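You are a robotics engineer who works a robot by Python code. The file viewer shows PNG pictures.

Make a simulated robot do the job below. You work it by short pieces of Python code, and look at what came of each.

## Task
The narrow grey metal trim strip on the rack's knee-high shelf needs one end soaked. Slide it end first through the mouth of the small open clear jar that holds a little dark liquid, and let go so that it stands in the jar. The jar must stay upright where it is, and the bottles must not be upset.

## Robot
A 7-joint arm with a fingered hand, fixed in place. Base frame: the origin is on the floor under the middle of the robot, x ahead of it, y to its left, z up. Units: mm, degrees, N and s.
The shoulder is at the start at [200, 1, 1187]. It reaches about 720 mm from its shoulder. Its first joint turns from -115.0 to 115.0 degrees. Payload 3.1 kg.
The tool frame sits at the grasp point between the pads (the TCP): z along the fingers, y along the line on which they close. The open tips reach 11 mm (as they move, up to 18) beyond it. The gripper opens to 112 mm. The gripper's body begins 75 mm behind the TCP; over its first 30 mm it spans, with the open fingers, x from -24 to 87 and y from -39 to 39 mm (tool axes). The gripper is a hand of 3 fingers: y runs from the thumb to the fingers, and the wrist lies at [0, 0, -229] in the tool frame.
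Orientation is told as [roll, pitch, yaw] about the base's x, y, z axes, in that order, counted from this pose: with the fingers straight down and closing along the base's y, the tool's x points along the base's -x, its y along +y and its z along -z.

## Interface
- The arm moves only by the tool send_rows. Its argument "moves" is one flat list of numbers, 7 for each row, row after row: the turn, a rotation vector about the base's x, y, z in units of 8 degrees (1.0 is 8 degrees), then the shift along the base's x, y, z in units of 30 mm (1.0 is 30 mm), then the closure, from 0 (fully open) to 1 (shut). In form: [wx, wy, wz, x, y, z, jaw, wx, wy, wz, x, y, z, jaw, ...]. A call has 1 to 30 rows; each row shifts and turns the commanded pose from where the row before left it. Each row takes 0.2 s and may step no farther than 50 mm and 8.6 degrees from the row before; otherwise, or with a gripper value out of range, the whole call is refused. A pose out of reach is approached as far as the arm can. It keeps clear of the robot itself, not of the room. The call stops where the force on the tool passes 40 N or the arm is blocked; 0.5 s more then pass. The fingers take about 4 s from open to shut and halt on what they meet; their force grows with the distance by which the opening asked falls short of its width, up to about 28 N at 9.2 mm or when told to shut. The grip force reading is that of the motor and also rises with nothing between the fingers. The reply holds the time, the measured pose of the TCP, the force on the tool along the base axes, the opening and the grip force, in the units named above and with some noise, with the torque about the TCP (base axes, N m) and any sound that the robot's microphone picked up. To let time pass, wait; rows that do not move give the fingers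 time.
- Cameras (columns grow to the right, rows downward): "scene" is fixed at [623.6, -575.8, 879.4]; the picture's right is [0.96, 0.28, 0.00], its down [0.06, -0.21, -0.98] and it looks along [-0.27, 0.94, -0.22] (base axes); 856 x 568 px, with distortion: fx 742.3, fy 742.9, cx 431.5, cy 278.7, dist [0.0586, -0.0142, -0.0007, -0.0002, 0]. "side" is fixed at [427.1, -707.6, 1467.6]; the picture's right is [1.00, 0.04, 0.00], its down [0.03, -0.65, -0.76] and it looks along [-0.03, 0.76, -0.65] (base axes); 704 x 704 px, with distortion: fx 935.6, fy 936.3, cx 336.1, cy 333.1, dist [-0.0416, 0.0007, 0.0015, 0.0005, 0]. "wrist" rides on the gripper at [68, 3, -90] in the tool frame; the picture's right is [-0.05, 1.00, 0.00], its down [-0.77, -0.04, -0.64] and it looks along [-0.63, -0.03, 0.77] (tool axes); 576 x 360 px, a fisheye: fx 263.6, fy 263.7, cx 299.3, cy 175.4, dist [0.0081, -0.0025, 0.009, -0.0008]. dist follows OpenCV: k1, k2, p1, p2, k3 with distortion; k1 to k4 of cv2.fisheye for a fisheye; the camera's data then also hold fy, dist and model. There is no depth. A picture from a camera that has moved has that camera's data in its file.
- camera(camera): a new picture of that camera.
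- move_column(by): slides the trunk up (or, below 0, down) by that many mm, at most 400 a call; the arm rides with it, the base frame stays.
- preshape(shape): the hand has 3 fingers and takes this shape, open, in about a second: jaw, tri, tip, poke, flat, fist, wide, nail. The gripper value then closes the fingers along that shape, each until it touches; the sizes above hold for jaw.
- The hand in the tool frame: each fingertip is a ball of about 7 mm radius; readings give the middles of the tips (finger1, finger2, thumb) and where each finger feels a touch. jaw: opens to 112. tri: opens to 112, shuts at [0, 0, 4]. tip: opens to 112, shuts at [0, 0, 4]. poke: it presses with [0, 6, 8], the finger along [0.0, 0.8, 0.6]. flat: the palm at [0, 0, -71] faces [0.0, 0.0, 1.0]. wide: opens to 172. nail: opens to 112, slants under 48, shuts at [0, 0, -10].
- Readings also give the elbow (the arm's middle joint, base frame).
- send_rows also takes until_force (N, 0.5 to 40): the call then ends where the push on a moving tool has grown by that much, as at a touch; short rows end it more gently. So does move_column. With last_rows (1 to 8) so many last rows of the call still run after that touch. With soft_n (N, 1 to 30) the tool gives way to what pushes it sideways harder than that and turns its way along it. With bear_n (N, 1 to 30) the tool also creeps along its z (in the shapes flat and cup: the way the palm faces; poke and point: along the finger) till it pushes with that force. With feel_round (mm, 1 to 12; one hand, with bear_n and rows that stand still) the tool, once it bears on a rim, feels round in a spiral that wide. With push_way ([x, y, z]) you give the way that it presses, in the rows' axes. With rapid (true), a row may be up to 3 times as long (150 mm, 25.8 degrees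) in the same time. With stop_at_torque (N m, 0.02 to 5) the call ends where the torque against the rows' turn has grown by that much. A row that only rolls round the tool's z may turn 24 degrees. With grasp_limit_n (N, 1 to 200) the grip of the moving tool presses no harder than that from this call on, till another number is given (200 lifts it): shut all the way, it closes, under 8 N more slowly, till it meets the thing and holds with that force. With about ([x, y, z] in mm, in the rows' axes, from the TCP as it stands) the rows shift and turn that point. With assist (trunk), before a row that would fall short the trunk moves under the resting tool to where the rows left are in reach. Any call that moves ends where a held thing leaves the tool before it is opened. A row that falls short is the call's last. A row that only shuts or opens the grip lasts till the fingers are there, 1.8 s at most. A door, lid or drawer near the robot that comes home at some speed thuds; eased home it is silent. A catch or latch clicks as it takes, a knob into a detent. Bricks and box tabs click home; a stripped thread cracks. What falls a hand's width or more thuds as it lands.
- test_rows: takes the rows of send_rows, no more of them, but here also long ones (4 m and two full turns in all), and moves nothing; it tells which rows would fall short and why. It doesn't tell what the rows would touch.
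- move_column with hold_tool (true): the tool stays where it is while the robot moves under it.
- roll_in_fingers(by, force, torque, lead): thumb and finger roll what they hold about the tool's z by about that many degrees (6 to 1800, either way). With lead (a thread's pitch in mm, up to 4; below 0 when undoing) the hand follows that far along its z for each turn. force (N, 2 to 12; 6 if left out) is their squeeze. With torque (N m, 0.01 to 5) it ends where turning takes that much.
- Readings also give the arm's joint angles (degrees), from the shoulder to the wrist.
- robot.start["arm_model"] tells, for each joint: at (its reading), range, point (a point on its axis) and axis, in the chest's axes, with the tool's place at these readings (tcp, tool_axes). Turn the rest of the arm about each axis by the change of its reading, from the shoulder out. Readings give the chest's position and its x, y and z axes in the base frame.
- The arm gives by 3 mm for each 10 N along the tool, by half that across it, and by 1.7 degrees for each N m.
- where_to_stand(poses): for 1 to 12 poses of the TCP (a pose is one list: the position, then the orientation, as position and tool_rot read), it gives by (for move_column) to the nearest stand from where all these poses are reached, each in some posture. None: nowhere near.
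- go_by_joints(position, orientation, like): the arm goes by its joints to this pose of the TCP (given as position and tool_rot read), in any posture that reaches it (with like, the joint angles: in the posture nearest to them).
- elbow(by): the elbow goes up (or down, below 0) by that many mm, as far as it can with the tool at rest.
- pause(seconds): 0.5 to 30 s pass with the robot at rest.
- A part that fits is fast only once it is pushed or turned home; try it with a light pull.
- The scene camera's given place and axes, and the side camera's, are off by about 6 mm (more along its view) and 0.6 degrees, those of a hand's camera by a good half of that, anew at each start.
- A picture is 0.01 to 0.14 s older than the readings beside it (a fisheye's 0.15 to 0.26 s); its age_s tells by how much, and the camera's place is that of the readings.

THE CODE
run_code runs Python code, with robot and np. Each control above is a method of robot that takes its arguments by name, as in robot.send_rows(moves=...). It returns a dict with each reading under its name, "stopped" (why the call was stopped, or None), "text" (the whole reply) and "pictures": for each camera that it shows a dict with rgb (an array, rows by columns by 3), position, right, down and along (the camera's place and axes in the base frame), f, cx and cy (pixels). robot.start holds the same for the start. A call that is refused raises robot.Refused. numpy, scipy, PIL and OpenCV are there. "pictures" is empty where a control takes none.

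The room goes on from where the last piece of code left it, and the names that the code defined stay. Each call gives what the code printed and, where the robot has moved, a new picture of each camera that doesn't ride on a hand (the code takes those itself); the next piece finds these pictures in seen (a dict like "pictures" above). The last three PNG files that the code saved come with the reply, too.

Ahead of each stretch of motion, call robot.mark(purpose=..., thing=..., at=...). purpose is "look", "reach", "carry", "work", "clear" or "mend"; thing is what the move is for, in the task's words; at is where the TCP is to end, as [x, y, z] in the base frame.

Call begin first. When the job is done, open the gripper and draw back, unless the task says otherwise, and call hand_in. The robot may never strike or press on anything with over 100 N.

Request:
begin()

```text
The code runs in /workdir/runs/start0.
time_s: 0.0
position: [244.4, 191.3, 926.7]
tool_rot: [-0.1, 0.1, 0.0]
wrist_force: [-0.5, -0.7, 0.0]
ft_torque: [-0.02, 0.04, 0.02]
width: 112.2
finger_force: 0.0
shape: jaw
fingertips: [[10.1, 61.8, 4.4], [-10.8, 61.1, 5.1], [0.0, -62.7, 4.0]]
joint angles: [-0.2, -76.6, 34.0, 146.0, 22.7, 0.0, -35.9]
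elbow: [236.6, 156.3, 1385.9]
trunk travel left (down, up): [-784.0, 206.0]
chest position: [1.6, 2.5, 1206.1]
chest axes: [[1.0, 0.0004, -0.0008], [-0.0004, 1.0, -0.002], [0.0008, 0.002, 1.0]]
at 0 s; pictures: scene, side
```

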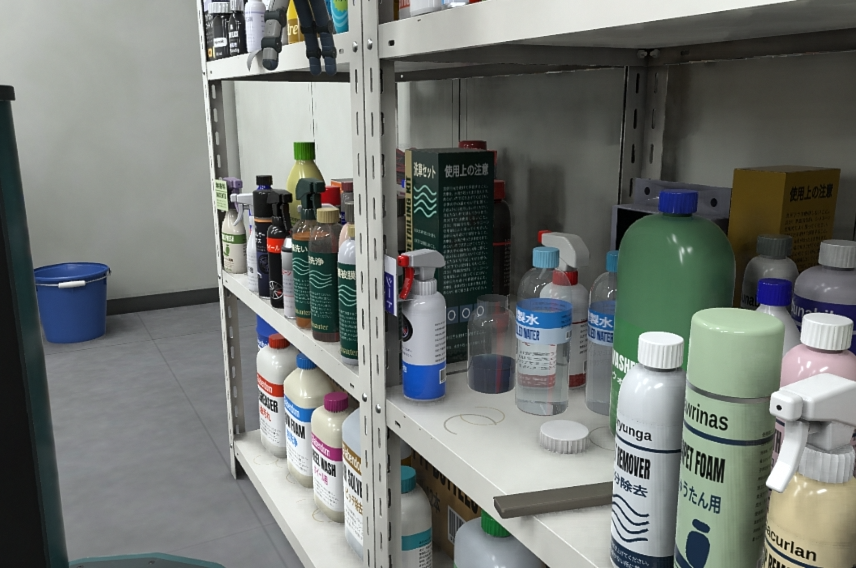

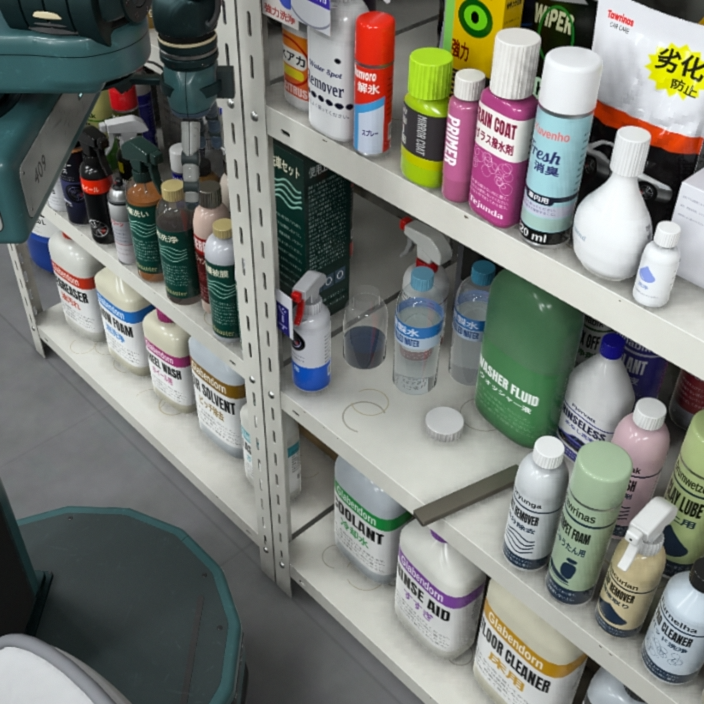

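```python
import cv2, json
from PIL import Image
s=robot.start
for k,v in s.items():
    if k not in('pictures',): print(k, v if k!='text' else '')
for n,p in s['pictures'].items():
    print(n,{k:v for k,v in p.items() if k!='rgb'})
def crop(p,box,sc,name):
    im=Image.fromarray(p['rgb'] if isinstance(p,dict) else p).crop(box); im=im.resize((int(im.width*sc),int(im.height*sc)),Image.BICUBIC); im.save(name)
w=robot.camera(camera='wrist')
print(w.keys())
pw=w['pictures']['wrist']
print({k:v for k,v in pw.items() if k!='rgb'})
crop(pw,(0,0,576,360),2,'w.png')
crop(s['pictures']['scene'],(380,230,680,540),4,'a.png')
crop(s['pictures']['side'],(270,250,570,550),4,'b.png')
```

```text
stopped None
text 
time_s 0.0
position [244.4, 191.3, 926.7]
tool_rot [-0.1, 0.1, 0.0]
wrist_force [-0.5, -0.7, 0.0]
ft_torque [-0.02, 0.04, 0.02]
width 112.2
finger_force 0.0
shape jaw
fingertips [[10.1, 61.8, 4.4], [-10.8, 61.1, 5.1], [0.0, -62.7, 4.0]]
joint angles [-0.2, -76.6, 34.0, 146.0, 22.7, 0.0, -35.9]
elbow [236.6, 156.3, 1385.9]
trunk travel left (down, up) [-784.0, 206.0]
chest position [1.6, 2.5, 1206.1]
chest axes [[1.0, 0.0004, -0.0008], [-0.0004, 1.0, -0.002], [0.0008, 0.002, 1.0]]
arm_model {'at': [-0.16, -76.63, 33.97, 145.96, 22.65, 0.02, -35.89], 'range': [[-112.0, 112.0], [-135.0, 135.0], [-18.0, 155.0], [2.0, 147.0], [-164.0, 164.0], [-115.0, 115.0], [-172.0, 172.0]], 'point': [[59.1, -2.3, -99.8], [199.0, -2.0, -19.7], [199.0, -2.1, 0.3], [235.2, 152.7, 177.2], [243.0, 185.4, 104.7], [243.1, 185.9, -49.8], [243.2, 186.1, -119.8]], 'axis': [[0.0008, 0.002, -1.0], [0.0008, 0.002, -1.0], [-0.9735, 0.2285, -0.0004], [-0.9735, 0.2285, -0.0004], [0.0011, 0.0031, -1.0], [-0.8104, 0.5859, 0.0009], [0.0009, 0.0029, -1.0]], 'slides': [False, False, False, False, False, False, False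], 'tcp': [243.3, 186.6, -278.6], 'tool_axes': [[-1.0, -0.0004, -0.0009], [-0.0004, 1.0, 0.0029], [0.0009, 0.0029, -1.0]]}
scene {'position': array([ 623.6, -575.8,  879.4]), 'right': array([0.9605, 0.2783, 0.    ]), 'down': array([ 0.0614, -0.2119, -0.9754]), 'along': array([-0.2714,  0.9368, -0.2206]), 'f': 742.3, 'cx': 431.5, 'cy': 278.7, 'fy': 742.9, 'dist': array([ 0.0586, -0.0142, -0.0007, -0.0002,  0.    ]), 'model': 'radial', 'age_s': 0.026}
wrist {'position': array([ 177.7,  193.5, 1015.8]), 'right': array([4.500e-02, 9.989e-01, 7.000e-04]), 'down': array([ 0.7713, -0.0352,  0.6355]), 'along': array([ 0.6349, -0.028 , -0.772 ]), 'f': 263.6, 'cx': 299.3, 'cy': 175.4, 'fy': 263.7, 'dist': array([ 0.0081, -0.0025,  0.009 , -0.0008]), 'model': 'fisheye', 'age_s': 0.184}
side {'position': array([ 427.1, -707.6, 1467.6]), 'right': array([0.9992, 0.0394, 0.    ]), 'down': array([ 0.0257, -0.6524, -0.7574]), 'along': array([-0.0298,  0.7568, -0.653 ]), 'f': 935.6, 'cx': 336.1, 'cy': 333.1, 'fy': 936.3, 'dist': array([-0.0416,  0.0007,  0.0015,  0.0005,  0.    ]), 'model': 'radial', 'age_s': 0.047}
dict_keys(['stopped', 'text', 'taken', 'pictures'])
{'position': array([ 177.7,  193.5, 1015.8]), 'right': array([4.500e-02, 9.989e-01, 7.000e-04]), 'down': array([ 0.7713, -0.0352,  0.6355]), 'along': array([ 0.6349, -0.028 , -0.772 ]), 'f': 263.6, 'cx': 299.3, 'cy': 175.4, 'fy': 263.7, 'dist': array([ 0.0081, -0.0025,  0.009 , -0.0008]), 'model': 'fisheye', 'age_s': 0.184}
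at 0 s; pictures: w.png, a.png, b.png
```

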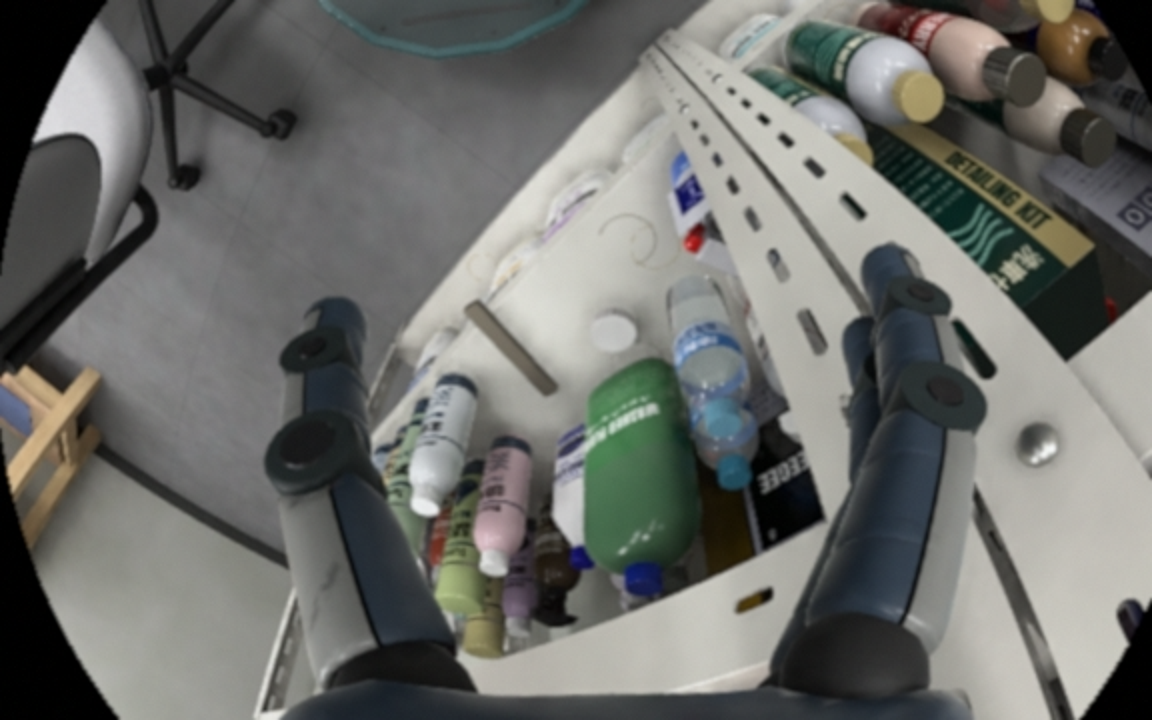

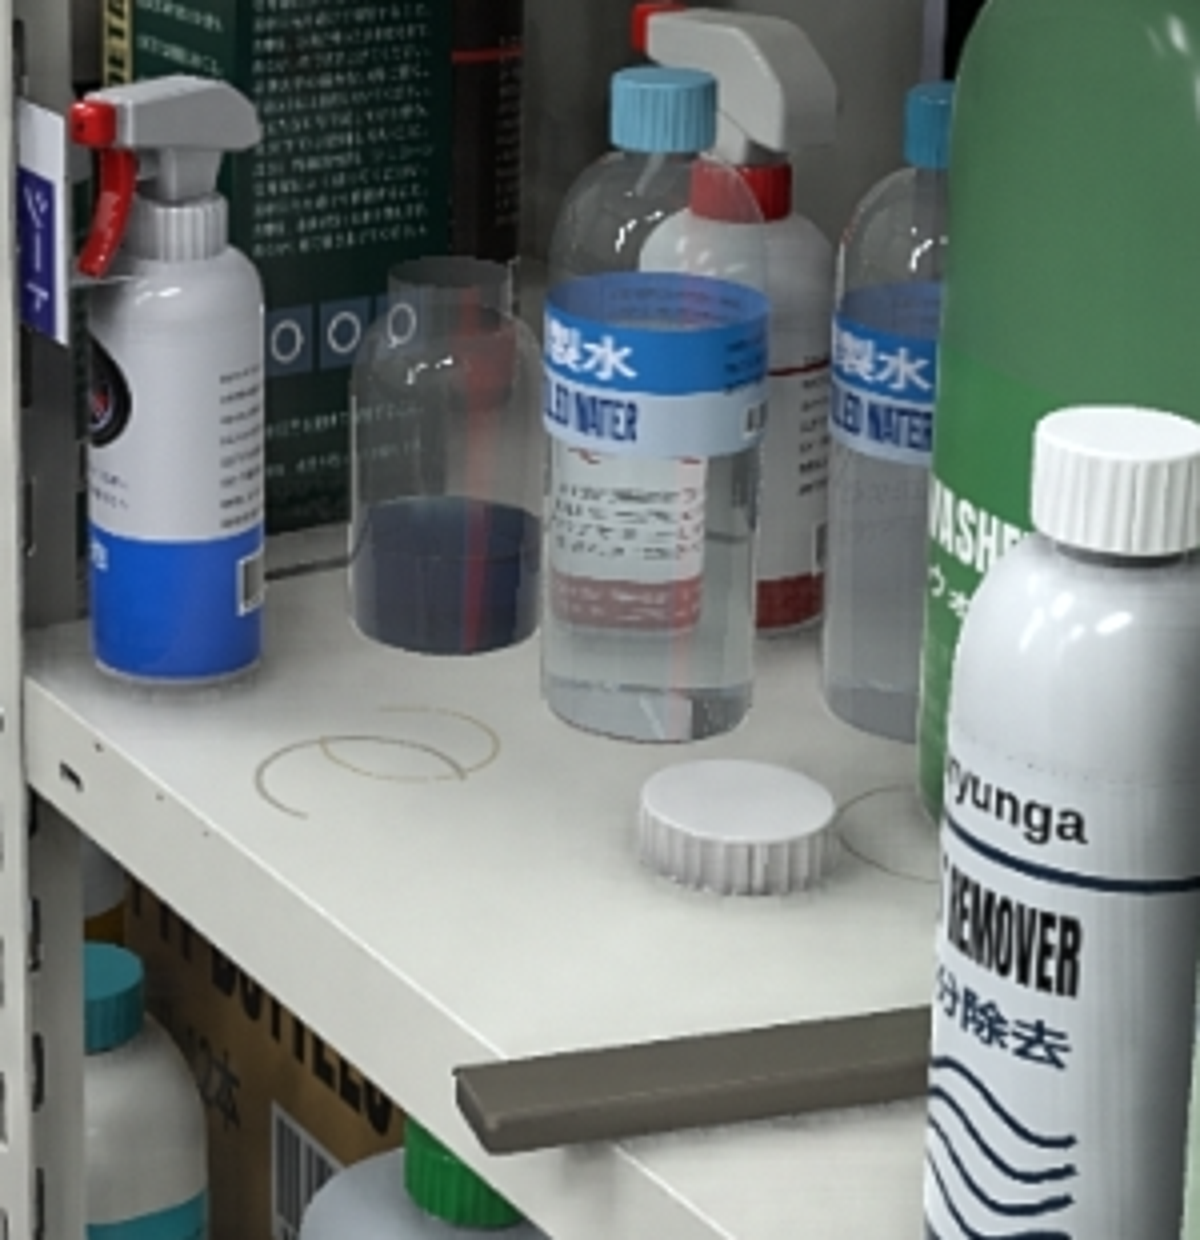

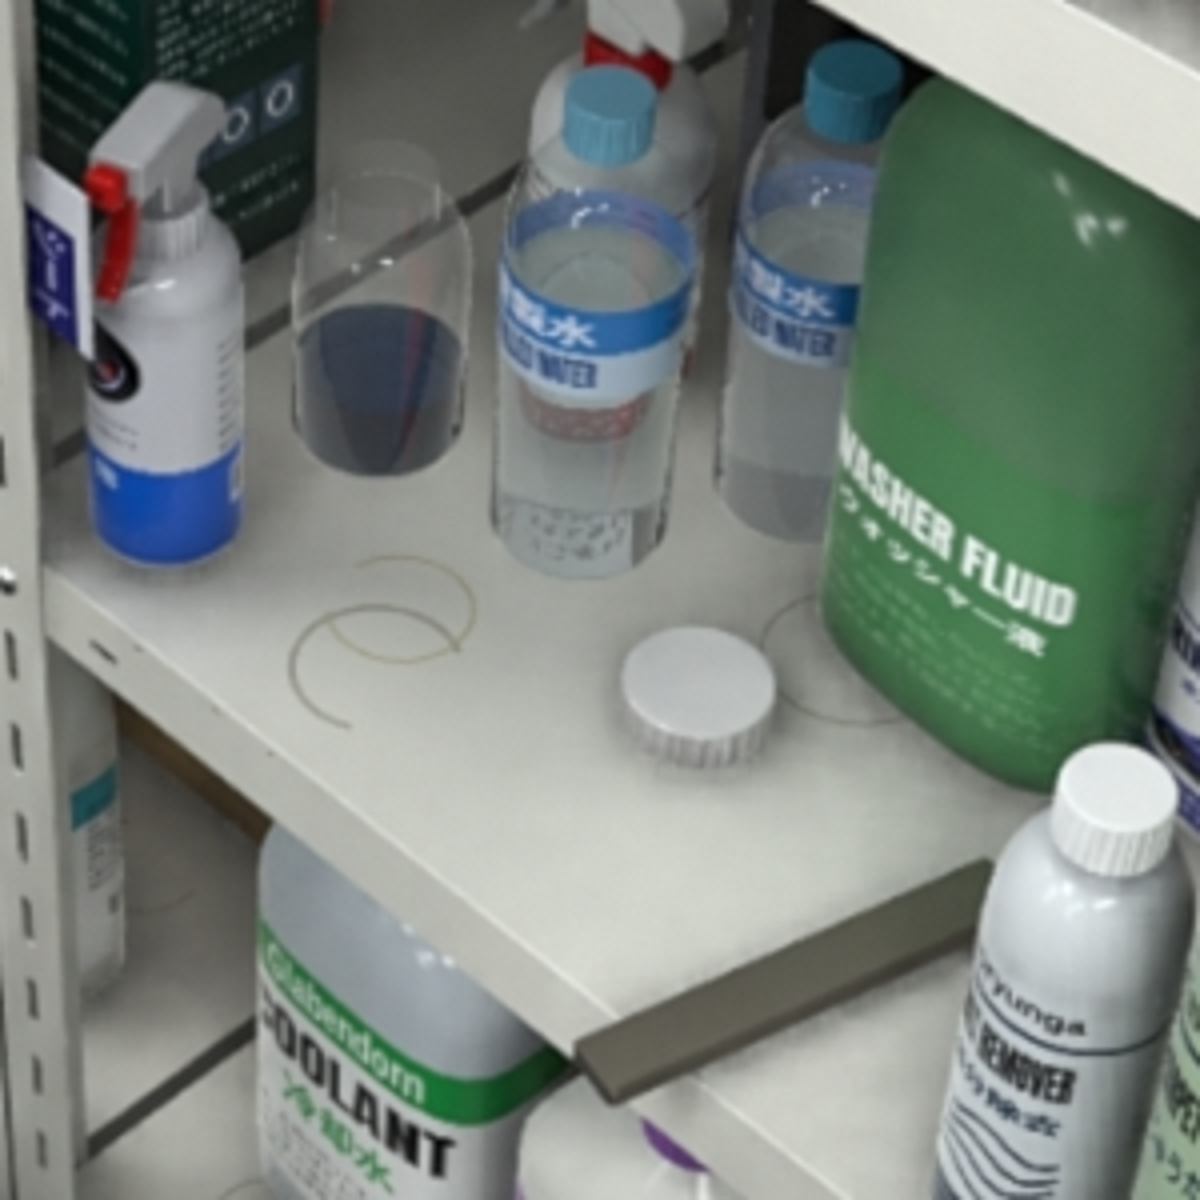

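```python
def avg(cam,n=8):
    ps=[robot.camera(camera=cam)['pictures'][cam] for _ in range(n)]
    p=dict(ps[-1]); p['rgb']=np.clip(np.mean([q['rgb'].astype(float) for q in ps],0),0,255).round().astype(np.uint8)
    for k in('position','right','down','along'): p[k]=np.mean([q[k] for q in ps],0)
    return p
def KM(p): return np.array([[p['f'],0,p['cx']],[0,p['fy'],p['cy']],[0,0,1.]])
def RM(p):
    R=np.array([p['right'],p['down'],p['along']],float); u,_,vt=np.linalg.svd(R); return u@vt
def ray(p,uv):
    a=np.array([[uv]],float)
    if p['model']=='fisheye': n=cv2.fisheye.undistortPoints(a,KM(p),np.array(p['dist'],float))[0,0]
    else: n=cv2.undistortPoints(a,KM(p),np.array(p['dist'],float))[0,0]
    d=RM(p).T@np.array([n[0],n[1],1]); return np.array(p['position'],float),d/np.linalg.norm(d)
def proj(p,X):
    X=np.atleast_2d(np.array(X,float)); c=(X-p['position'])@RM(p).T
    if p['model']=='fisheye':
        r=np.hypot(c[:,0],c[:,1]); th=np.arctan2(r,c[:,2]); k=p['dist']
        td=th*(1+k[0]*th**2+k[1]*th**4+k[2]*th**6+k[3]*th**8)
        return np.stack([p['f']*td*c[:,0]/r+p['cx'],p['fy']*td*c[:,1]/r+p['cy']],1)
    return cv2.projectPoints(c,np.zeros(3),np.zeros(3),KM(p),np.array(p['dist'],float))[0][:,0]
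def tri(*obs):
    A=np.zeros((3,3));b=np.zeros(3);rs=[]
    for p,uv in obs:
        o,d=ray(p,uv);M=np.eye(3)-np.outer(d,d);A+=M;b+=M@o;rs.append((o,M))
    X=np.linalg.solve(A,b); return X,[round(float(np.linalg.norm(M@(X-o))),1) for o,M in rs]
def onz(p,uv,z):
    o,d=ray(p,uv); return o+d*(z-o[2])/d[2]
from PIL import ImageDraw
def zoom(p,box,sc,name,pts=None,step=10,gamma=1.0,lines=None):
    rgb=p['rgb']
    if gamma!=1: rgb=(255*(rgb/255.)**gamma).astype(np.uint8)
    im=Image.fromarray(rgb).crop(box); im=im.resize((int(im.width*sc),int(im.height*sc)),Image.BICUBIC)
    d=ImageDraw.Draw(im)
    f=lambda u,v:((u-box[0]+.5)*sc,(v-box[1]+.5)*sc)
    for u in range(-(-box[0]//step)*step,box[2],step):
        x=f(u,0)[0]; d.line([x,0,x,8],fill='red'); d.text((x+2,8),str(u),fill='red')
    for v in range(-(-box[1]//step)*step,box[3],step):
        y=f(0,v)[1]; d.line([0,y,8,y],fill='red'); d.text((10,y-5),str(v),fill='red')
    if pts is not None:
        for u,v in proj(p,pts):
            x,y=f(u,v); d.ellipse([x-1.5,y-1.5,x+1.5,y+1.5],fill='magenta')
    if lines is not None:
        for L in lines:
            d.line([f(u,v) for u,v in proj(p,L)],fill='yellow')
    im.save(name)
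np.set_printoptions(precision=2,suppress=True)
S0=avg('scene');D0=avg('side');W0=avg('wrist')
zoom(S0,(480,460,630,540),8,'a.png')
zoom(D0,(400,450,540,540),8,'b.png')
zoom(W0,(215,130,335,210),9,'c.png')
print(robot.camera(camera='scene')['text'])
```

```text
taken
at 0 s; pictures: a.png, b.png, c.png
```

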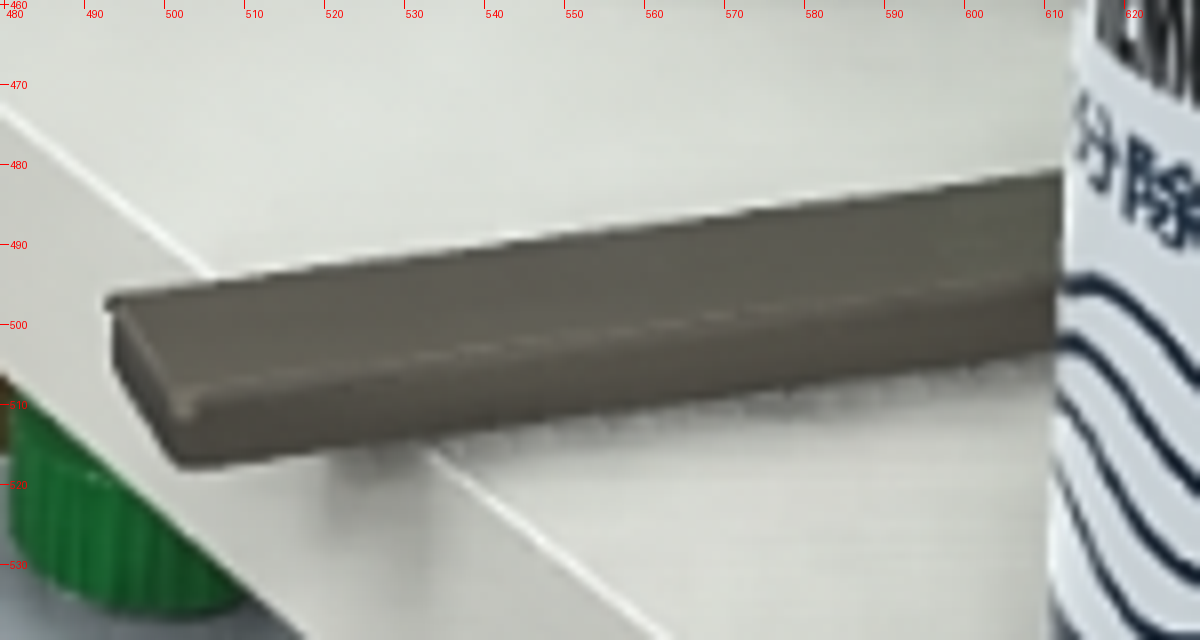

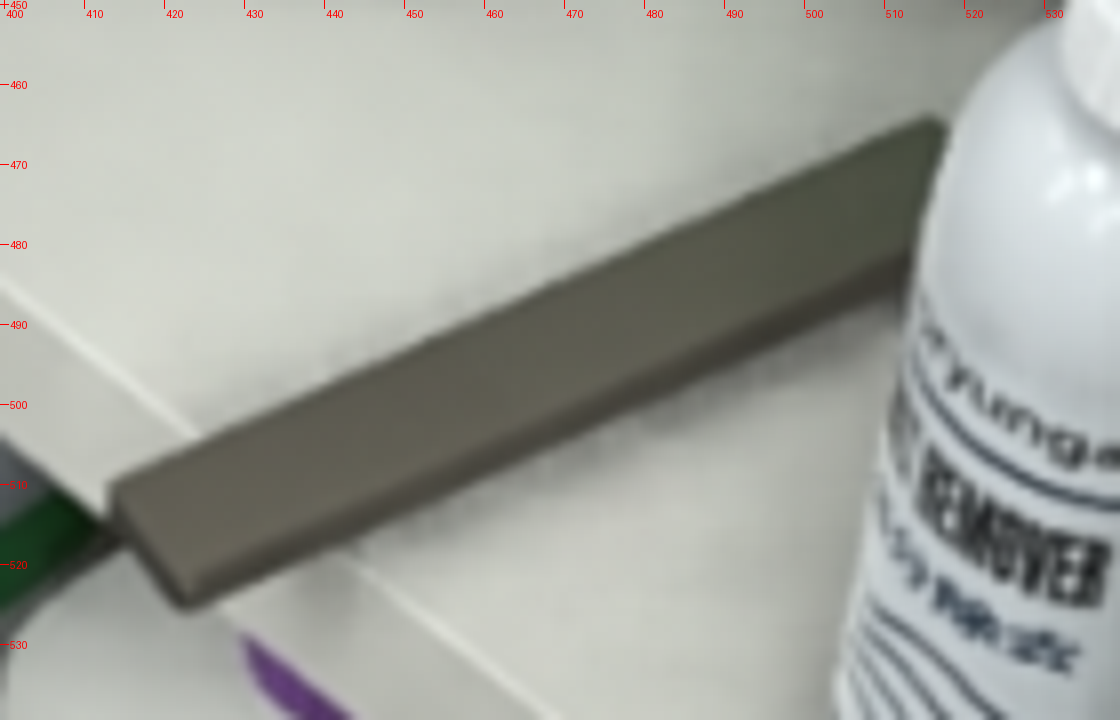

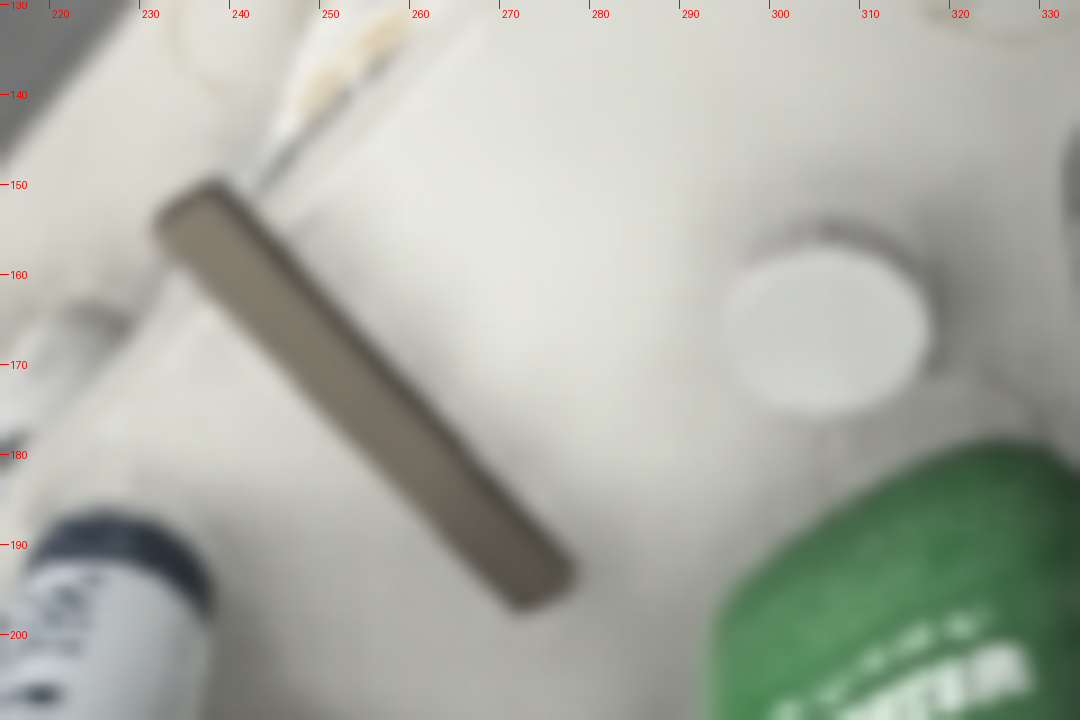

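```python
print('near-left top',tri((S0,(493,496.5)),(D0,(413,510.3)),(W0,(238,151))), tri((S0,(493,496.5)),(D0,(413,510.3))))
print('near-right top',tri((S0,(502.5,510)),(D0,(422.8,523)),(W0,(231,155))),tri((S0,(502.5,510)),(D0,(422.8,523))))
print('far-left top',tri((D0,(516,463.5)),(W0,(278,194.5))))
print('cap top',tri((S0,(380+738/4-.5,230+800/4-.5)),(D0,(270+698/4-.5,250+683/4-.5)),(W0,(306,166.3))))
print('bluecap top',tri((S0,(380+664/4-.5,230+78/4-.5)),(D0,(270+611/4-.5,250+95/4-.5))))
print('white cap top',tri((S0,(661,337.5)),(D0,(549,446))))
zoom(S0,(450,280,540,405),9,'a.png')
zoom(D0,(325,270,405,380),10,'b.png')
```

```text
near-left top (array([498.94,  41.77, 530.89]), [4.7, 4.5, 0.8]) (array([498.59,  47.5 , 526.26]), [4.3, 4.3])
near-right top (array([510.73,  22.99, 529.5 ]), [5.4, 4.4, 1.5]) (array([510.79,  29.58, 524.35]), [4.6, 4.6])
far-left top (array([631.45, 119.62, 536.16]), [0.3, 0.3])
cap top (array([545.65, 193.72, 537.28]), [6.1, 5.5, 1.2])
bluecap top (array([507.46, 290.34, 718.13]), [5.5, 5.5])
white cap top (array([636.05,  -6.69, 709.72]), [4.1, 4.1])
at 0 s; pictures: a.png, b.png
```

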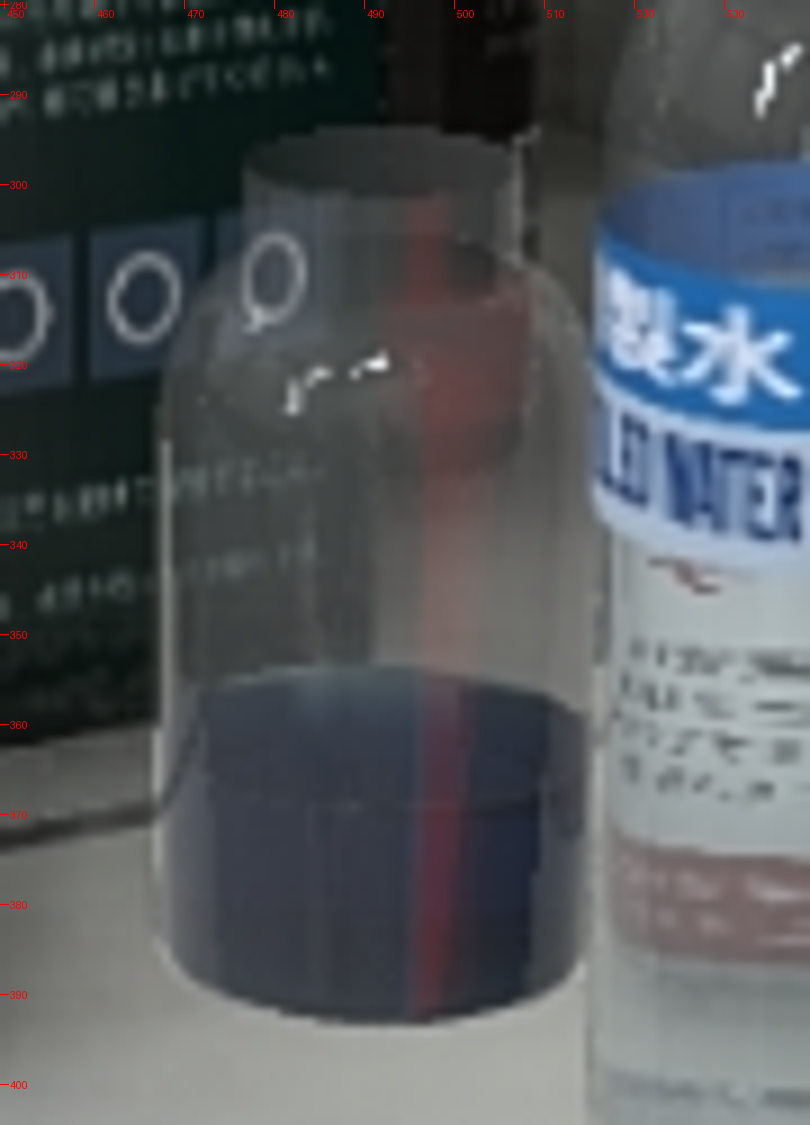

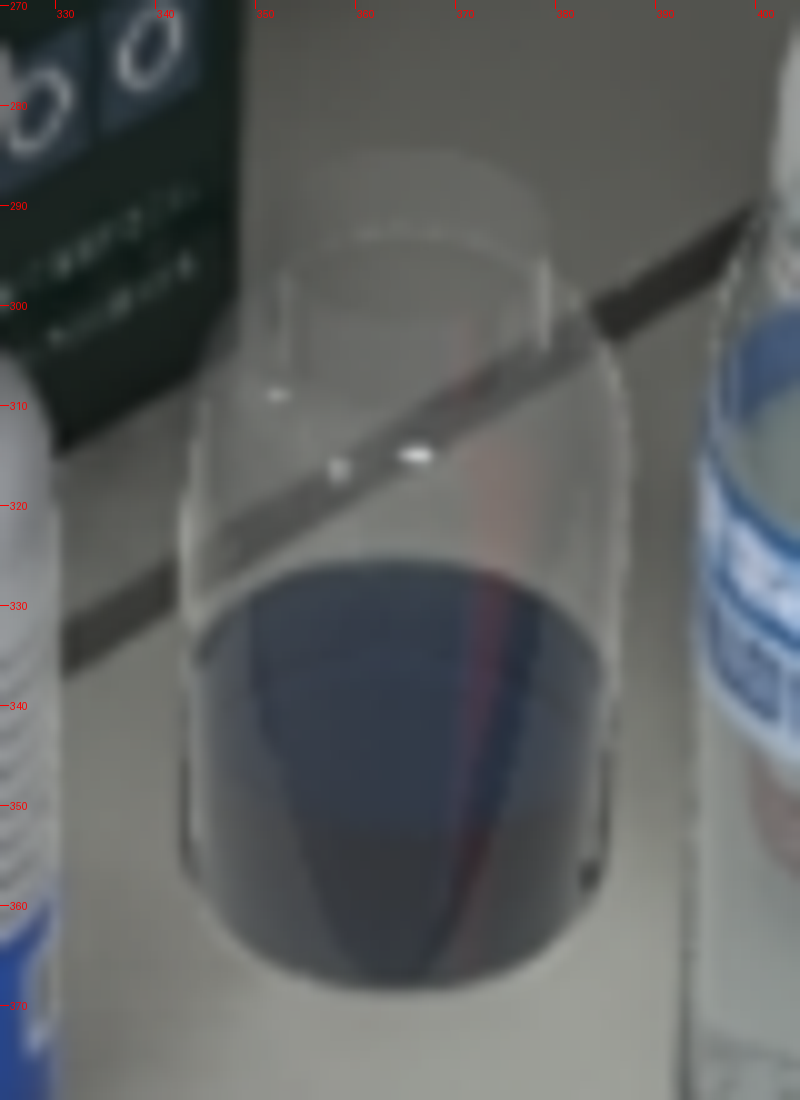

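```python
from scipy.spatial.transform import Rotation as Ro
R0=np.diag([-1.,1,-1])
def Rtool(rpy): return Ro.from_euler('xyz',rpy,degrees=True).as_matrix()@R0
def rpy(R): return Ro.from_matrix(R@R0.T).as_euler('xyz',degrees=True)
def tips(r): return np.array(r['position'])+np.array(r['fingertips'])@Rtool(r['tool_rot']).T
print(tips(s))
zoom(S0,(230,0,420,110),6,'a.png',pts=tips(s),gamma=.7)
zoom(D0,(150,60,300,220),7,'b.png',pts=tips(s),gamma=.7)
zoom(W0,(280,0,576,330),3.6,'c.png',step=20,pts=tips(s))
```

```text
[[234.29 253.09 922.21]
 [255.19 252.39 921.47]
 [244.39 128.59 922.81]]
at 0 s; pictures: a.png, b.png, c.png
```

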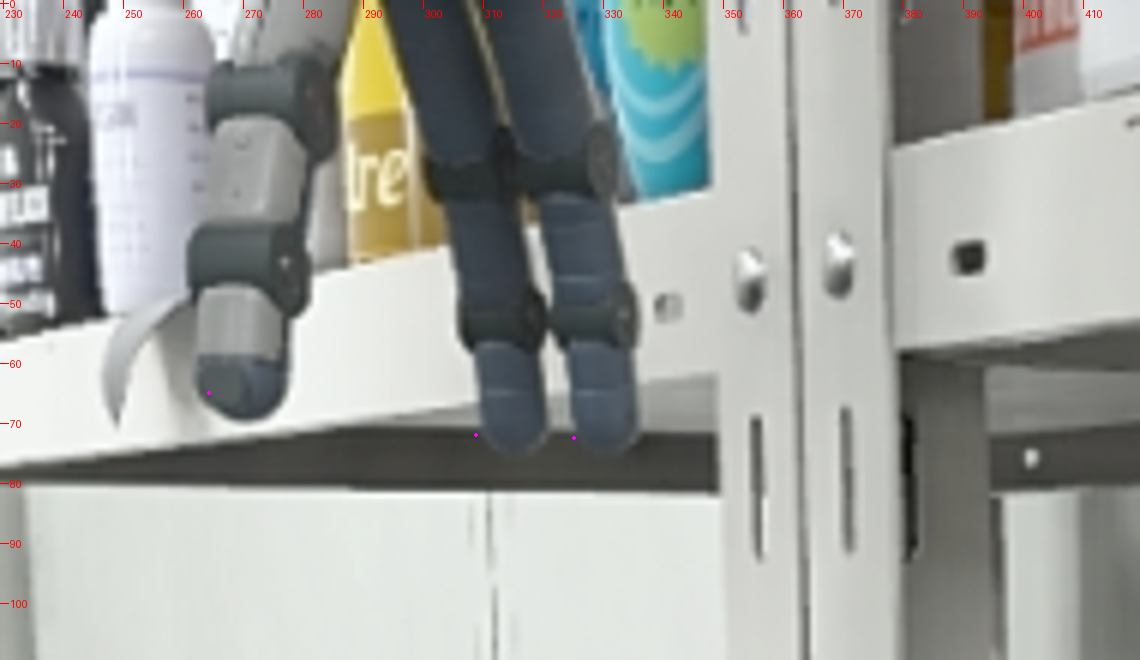

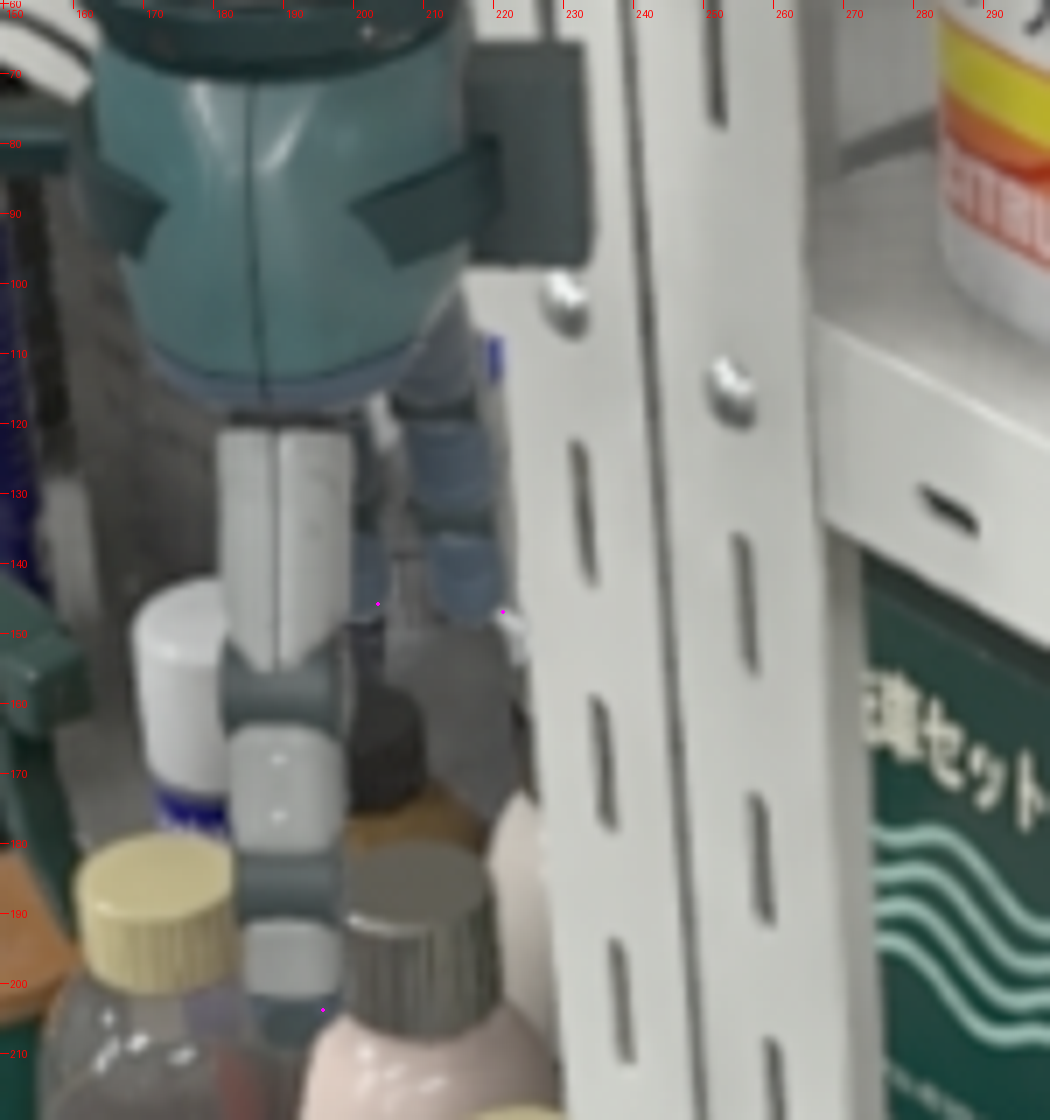

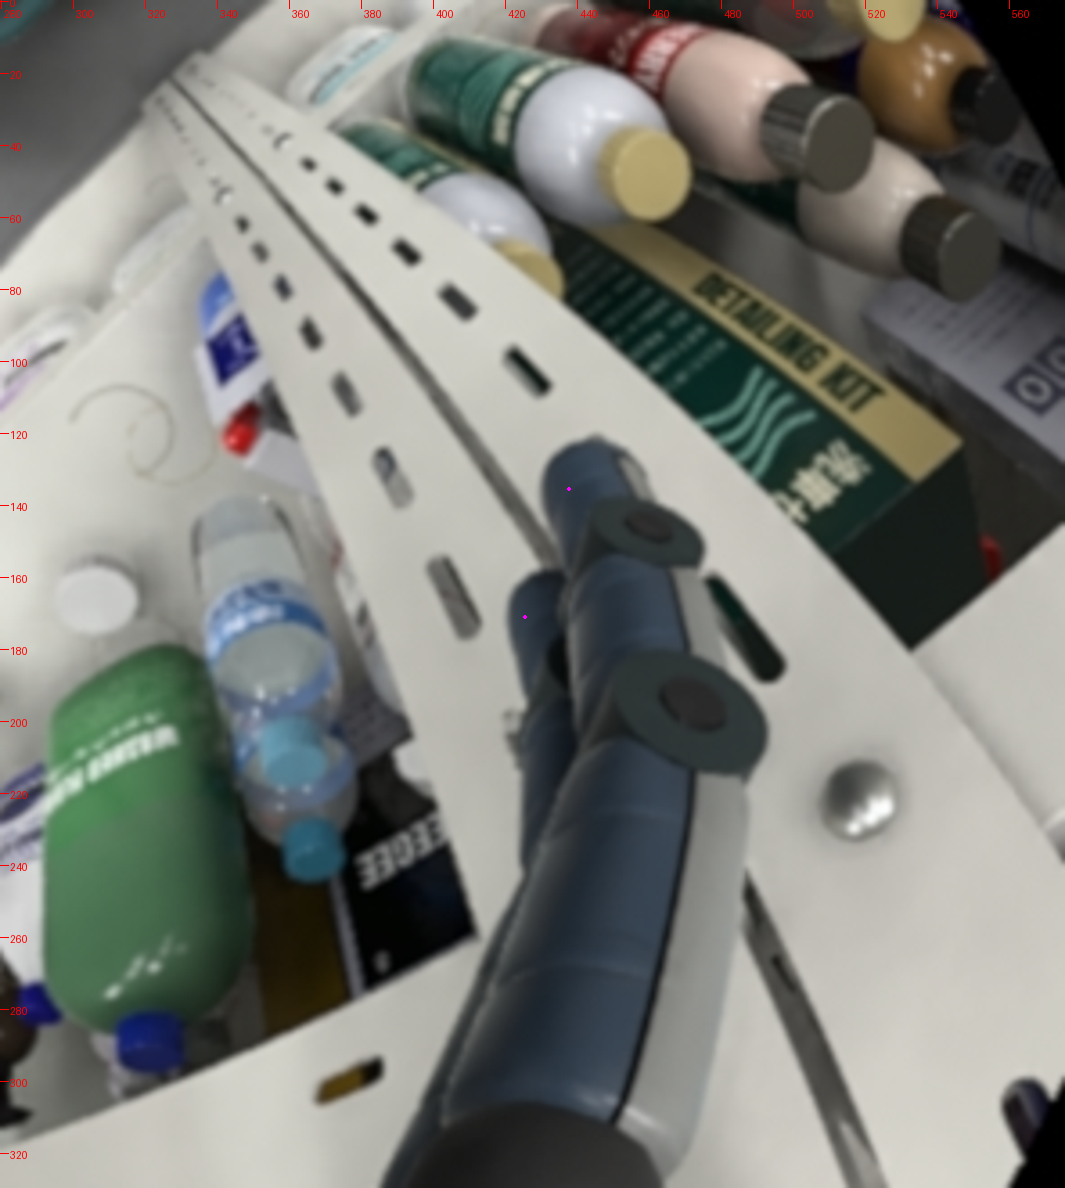

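```python
zoom(S0,(330,30,520,450),3.2,'a.png',step=20)
zoom(D0,(210,90,400,440),3.8,'b.png',step=20)
zoom(W0,(130,130,400,340),4.4,'c.png',step=20,pts=tips(s))
```

```text
at 0 s; pictures: a.png, b.png, c.png
```

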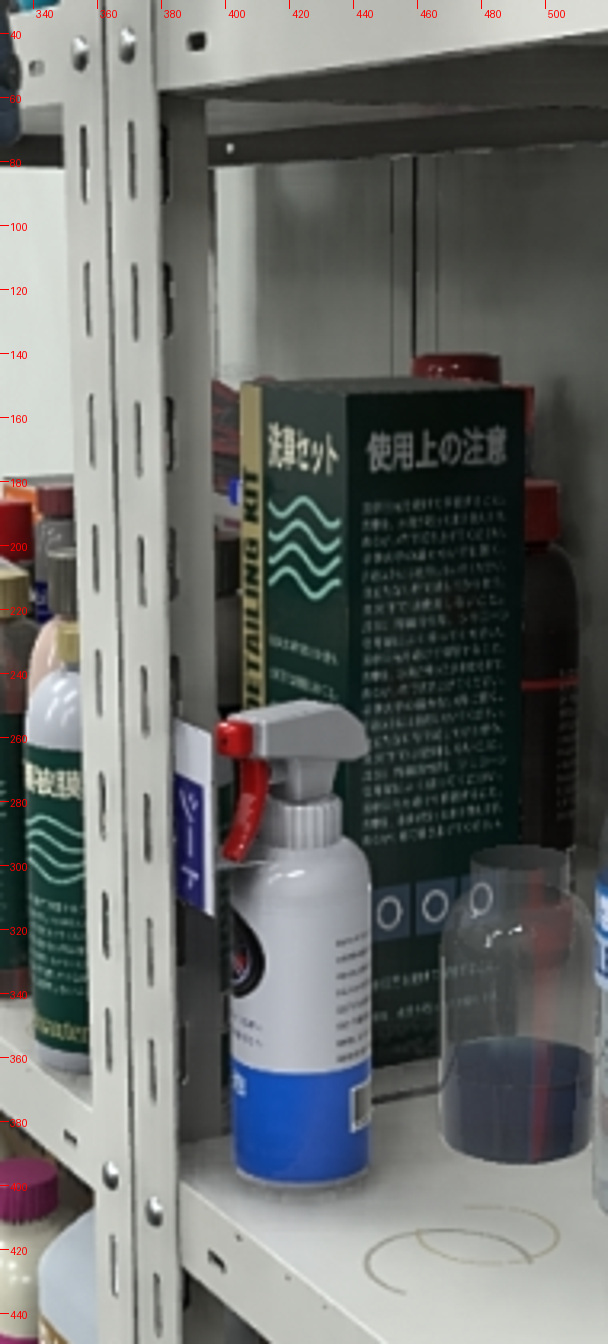

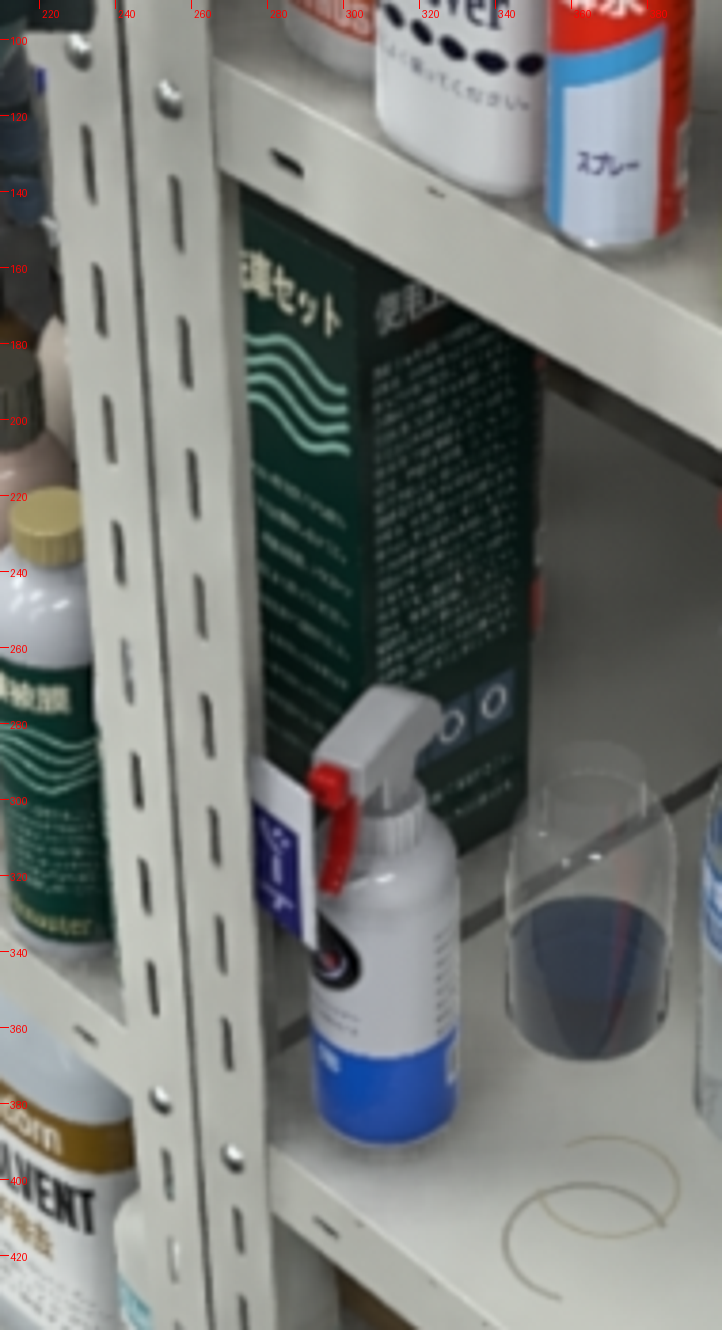

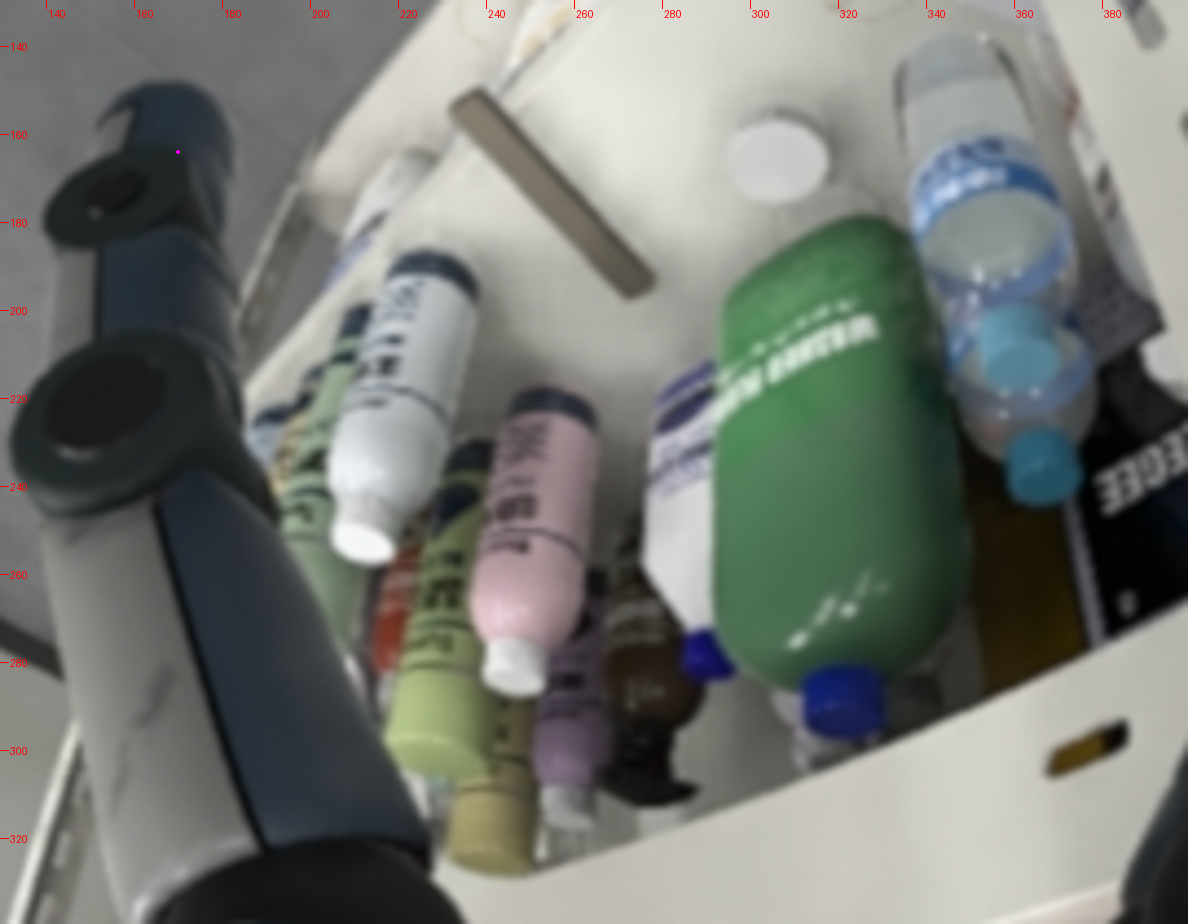

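```python
from scipy.optimize import least_squares
fa=lambda x,y:(330+x/3.2-.5,30+y/3.2-.5)
fb=lambda x,y:(210+x/3.8-.5,90+y/3.8-.5)
fc=lambda x,y:(280+x/3.6-.5,y/3.6-.5)
fd=lambda x,y:(130+x/4.4-.5,130+y/4.4-.5)
OB={}
def ob(n,**k): OB.setdefault(n,{}).update(k)
ob('bLu',S=(354.6,46.3),D=(230.4,102.8),W0=fc(858,800))
ob('bRu',S=(369.3,43.4),D=(253.7,115.6))
ob('lipu',S=(390.8,42.4),D=(285,132.3))
ob('lipu',W0=fd(1088,748))
sl=[(84,162),(88,298),(92,430),(95,558),(99,683),(102,805),(106,925),(109,1040)]
sr=[(132,159),(136,299),(139,437),(142,571),(145,700),(148,827),(151,952),(153,1072)]
dl=[(88,163),(99,298),(109,428),(119,553),(128,672),(137,780),(145,886),(153,988)]
dr=[(177,213),(185,352),(193,483),(201,605),(208,725),(215,836),(222,943),(227,1044)]
wl=[(745,628),None,(527,371),(458,302),(406,251),(366,213),(335,186),(308,163)]
wr=[None,(454,597),(393,477),(346,393),(310,333),(282,287),(260,251),(242,224)]
for i in range(8):
    ob(f'L{i}',S=fa(*sl[i]),D=fb(*dl[i])); ob(f'R{i}',S=fa(*sr[i]),D=fb(*dr[i]))
    if wl[i]: ob(f'L{i}',W0=fc(*wl[i]))
    if wr[i]: ob(f'R{i}',W0=fc(*wr[i]))
ob('bLl',S=fa(111,1174),D=fb(160,1099)); ob('bRl',S=fa(154,1211),D=fb(233,1157))
ob('lipl',S=fa(217,1260),D=fb(326,1227)); ob('lipl2',S=fa(70,1137),D=fb(85,1036))
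ob('c2',S=(465.5,312.5),D=fb(453,722)); ob('c3',S=(479.8,310),D=fb(493,701))
ob('sNL',S=(493,496.5),D=(413,510.3),W0=(238,151)); ob('sNR',S=(502.5,510),D=(422.8,523),W0=(231,155))
ob('sFL',D=(516,463.5),W0=(278,194.5))
ob('lid',S=(380+738/4-.5,230+800/4-.5),D=(270+698/4-.5,250+683/4-.5),W0=(306,166.3))
ob('blue1',S=(380+664/4-.5,230+78/4-.5),D=(270+611/4-.5,250+95/4-.5),W0=fd(1022,360))
ob('white',S=(661,337.5),D=(549,446),W0=fd(363,543))
ob('pink',S=(828,318),D=(651,407),W0=fd(514,680))
ob('ringend',S=fa(532,1262),D=fb(664,1227)); ob('ringend2',S=fa(406,1293),D=fb(562,1299),W0=fc(72,420))
T=tips(s)
KN=[('S',T[2],(270,62),1.),('S',T[0],(314.7,69.8),1.),('S',T[1],(330,69.8),1.),('D',T[1],(215.8,143.5),1.),('D',T[2],(191.5,202.5),1.5),
    ('W0',T[0],(444,135.5),4),('W0',T[1],(433.5,171),4),('W0',T[2],(168,162.5),4)]
CAM={'S':S0,'D':D0,'W0':W0}
def corr(p,x):
    q=dict(p); R=RM(p); R2=Ro.from_rotvec(x[:3],degrees=True).as_matrix()@R
    q['position']=p['position']+R.T@x[3:6]; q['right'],q['down'],q['along']=R2; return q
def BA(extra=None,verbose=True):
    global CX,PT
    names=list(OB); X0=np.array([tri(*[(CAM[c],uv) for c,uv in OB[n].items()])[0] for n in names])
    wn=[c for c in CAM if c[0]=='W']
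    nc=18+6*len(wn)
    def cams(x):
        C={'S':corr(CAM['S'],x[:6]),'D':corr(CAM['D'],x[6:12])}
        for i,c in enumerate(wn): C[c]=corr(CAM[c],x[12:18]+x[18+6*i:24+6*i])
        return C
    def res(x,det=False):
        C=cams(x);P=x[nc:].reshape(-1,3);r=[];PD=dict(zip(names,P))
        for c in C:
            idx=[i for i,n in enumerate(names) if c in OB[n]]
            if idx:
                e=proj(C[c],P[idx])-np.array([OB[names[i]][c] for i in idx]); r+=list(e.ravel()/.6)
                if det: print(c,'rms',np.sqrt((e**2).mean()).round(2),{names[i]:v.round(1).tolist() for i,v in zip(idx,e) if np.abs(v).max()>1.3})
        for c,X,uv,sg in KN:
            e=proj(C[c],X)[0]-uv; r+=list(e/sg)
            if det: print('known',c,e)
        r+=list(x[:18]/np.array([.4,.4,.4,4,4,7]*2+[.25,.25,.25,2,2,3]))
        r+=list(x[18:nc]/np.array([.1,.1,.1,.4,.4,.4]*len(wn)))
        for sd in 'LR':
            Q=np.array([PD[f'{sd}{i}'] for i in range(8)]); r+=list((Q[:,:2]-Q[:,:2].mean(0)).ravel()/.5); r+=list(np.diff(Q[:,2],2)/.5)
        r+=[(PD['sNL'][2]-PD['sNR'][2])/.5,(PD['sNL'][2]-PD['sFL'][2])/.5,(PD['ringend'][2]-PD['ringend2'][2])/.3,(PD['sNL'][2]-PD['ringend'][2]-7.5)/1.]
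        return np.array(r)
    o=least_squares(res,np.r_[np.zeros(nc),X0.ravel()],loss='soft_l1',f_scale=2)
    res(o.x,verbose); CX=o.x[:18]; PT=dict(zip(names,o.x[nc:].reshape(-1,3))); print(CX.reshape(3,6))
    return cams(o.x)
C=BA()
for n,v in PT.items(): print(n,v)
```

```text
S rms 0.17 {}
D rms 0.2 {}
W0 rms 0.26 {}
known S [-0.2   0.53]
known S [-0.79 -0.58]
known S [ 0.22 -0.2 ]
known D [1.05 0.63]
known D [-0.18 -1.56]
known W0 [-1.   -1.21]
known W0 [-3.43 -0.49]
known W0 [1.4  0.03]
[[ 0.24  0.3  -0.22 -2.36 -0.01 -0.01]
 [ 0.01 -0.26 -0.19 -0.9   2.96  1.93]
 [-0.22 -0.05  0.2  -1.32  0.85  2.81]]
bLu [267.26 299.77 950.15]
bRu [298.22 268.43 950.42]
lipu [336.75 234.3  948.01]
L0 [267.23 300.64 911.33]
R0 [298.68 269.05 910.94]
L1 [267.25 300.55 860.98]
R1 [298.66 268.92 860.75]
L2 [267.29 300.54 810.62]
R2 [298.54 269.03 810.53]
L3 [267.35 300.44 760.25]
R3 [298.54 269.1  760.33]
L4 [267.31 300.38 709.89]
R4 [298.61 269.01 710.11]
L5 [267.22 300.55 659.6 ]
R5 [298.64 269.07 659.82]
L6 [267.35 300.61 609.33]
R6 [298.69 269.06 609.48]
L7 [267.32 300.49 559.07]
R7 [298.64 269.08 559.19]
bLl [266.46 300.89 499.84]
bRl [297.7  269.49 499.6 ]
lipl [336.14 235.51 497.39]
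lipl2 [232.7  337.16 499.28]
c2 [376.29 427.46 591.46]
c3 [393.05 441.97 592.17]
sNL [497.84  39.75 528.08]
sNR [510.06  20.24 527.89]
sFL [636.32 120.44 528.26]
lid [544.85 191.59 534.31]
blue1 [506.78 283.88 716.24]
white [634.44 -13.63 709.74]
pink [754.64  40.   719.49]
ringend [463.51 218.36 519.4 ]
ringend2 [425.91 181.05 519.32]
at 0 s; pictures: none, as the robot has not moved
```

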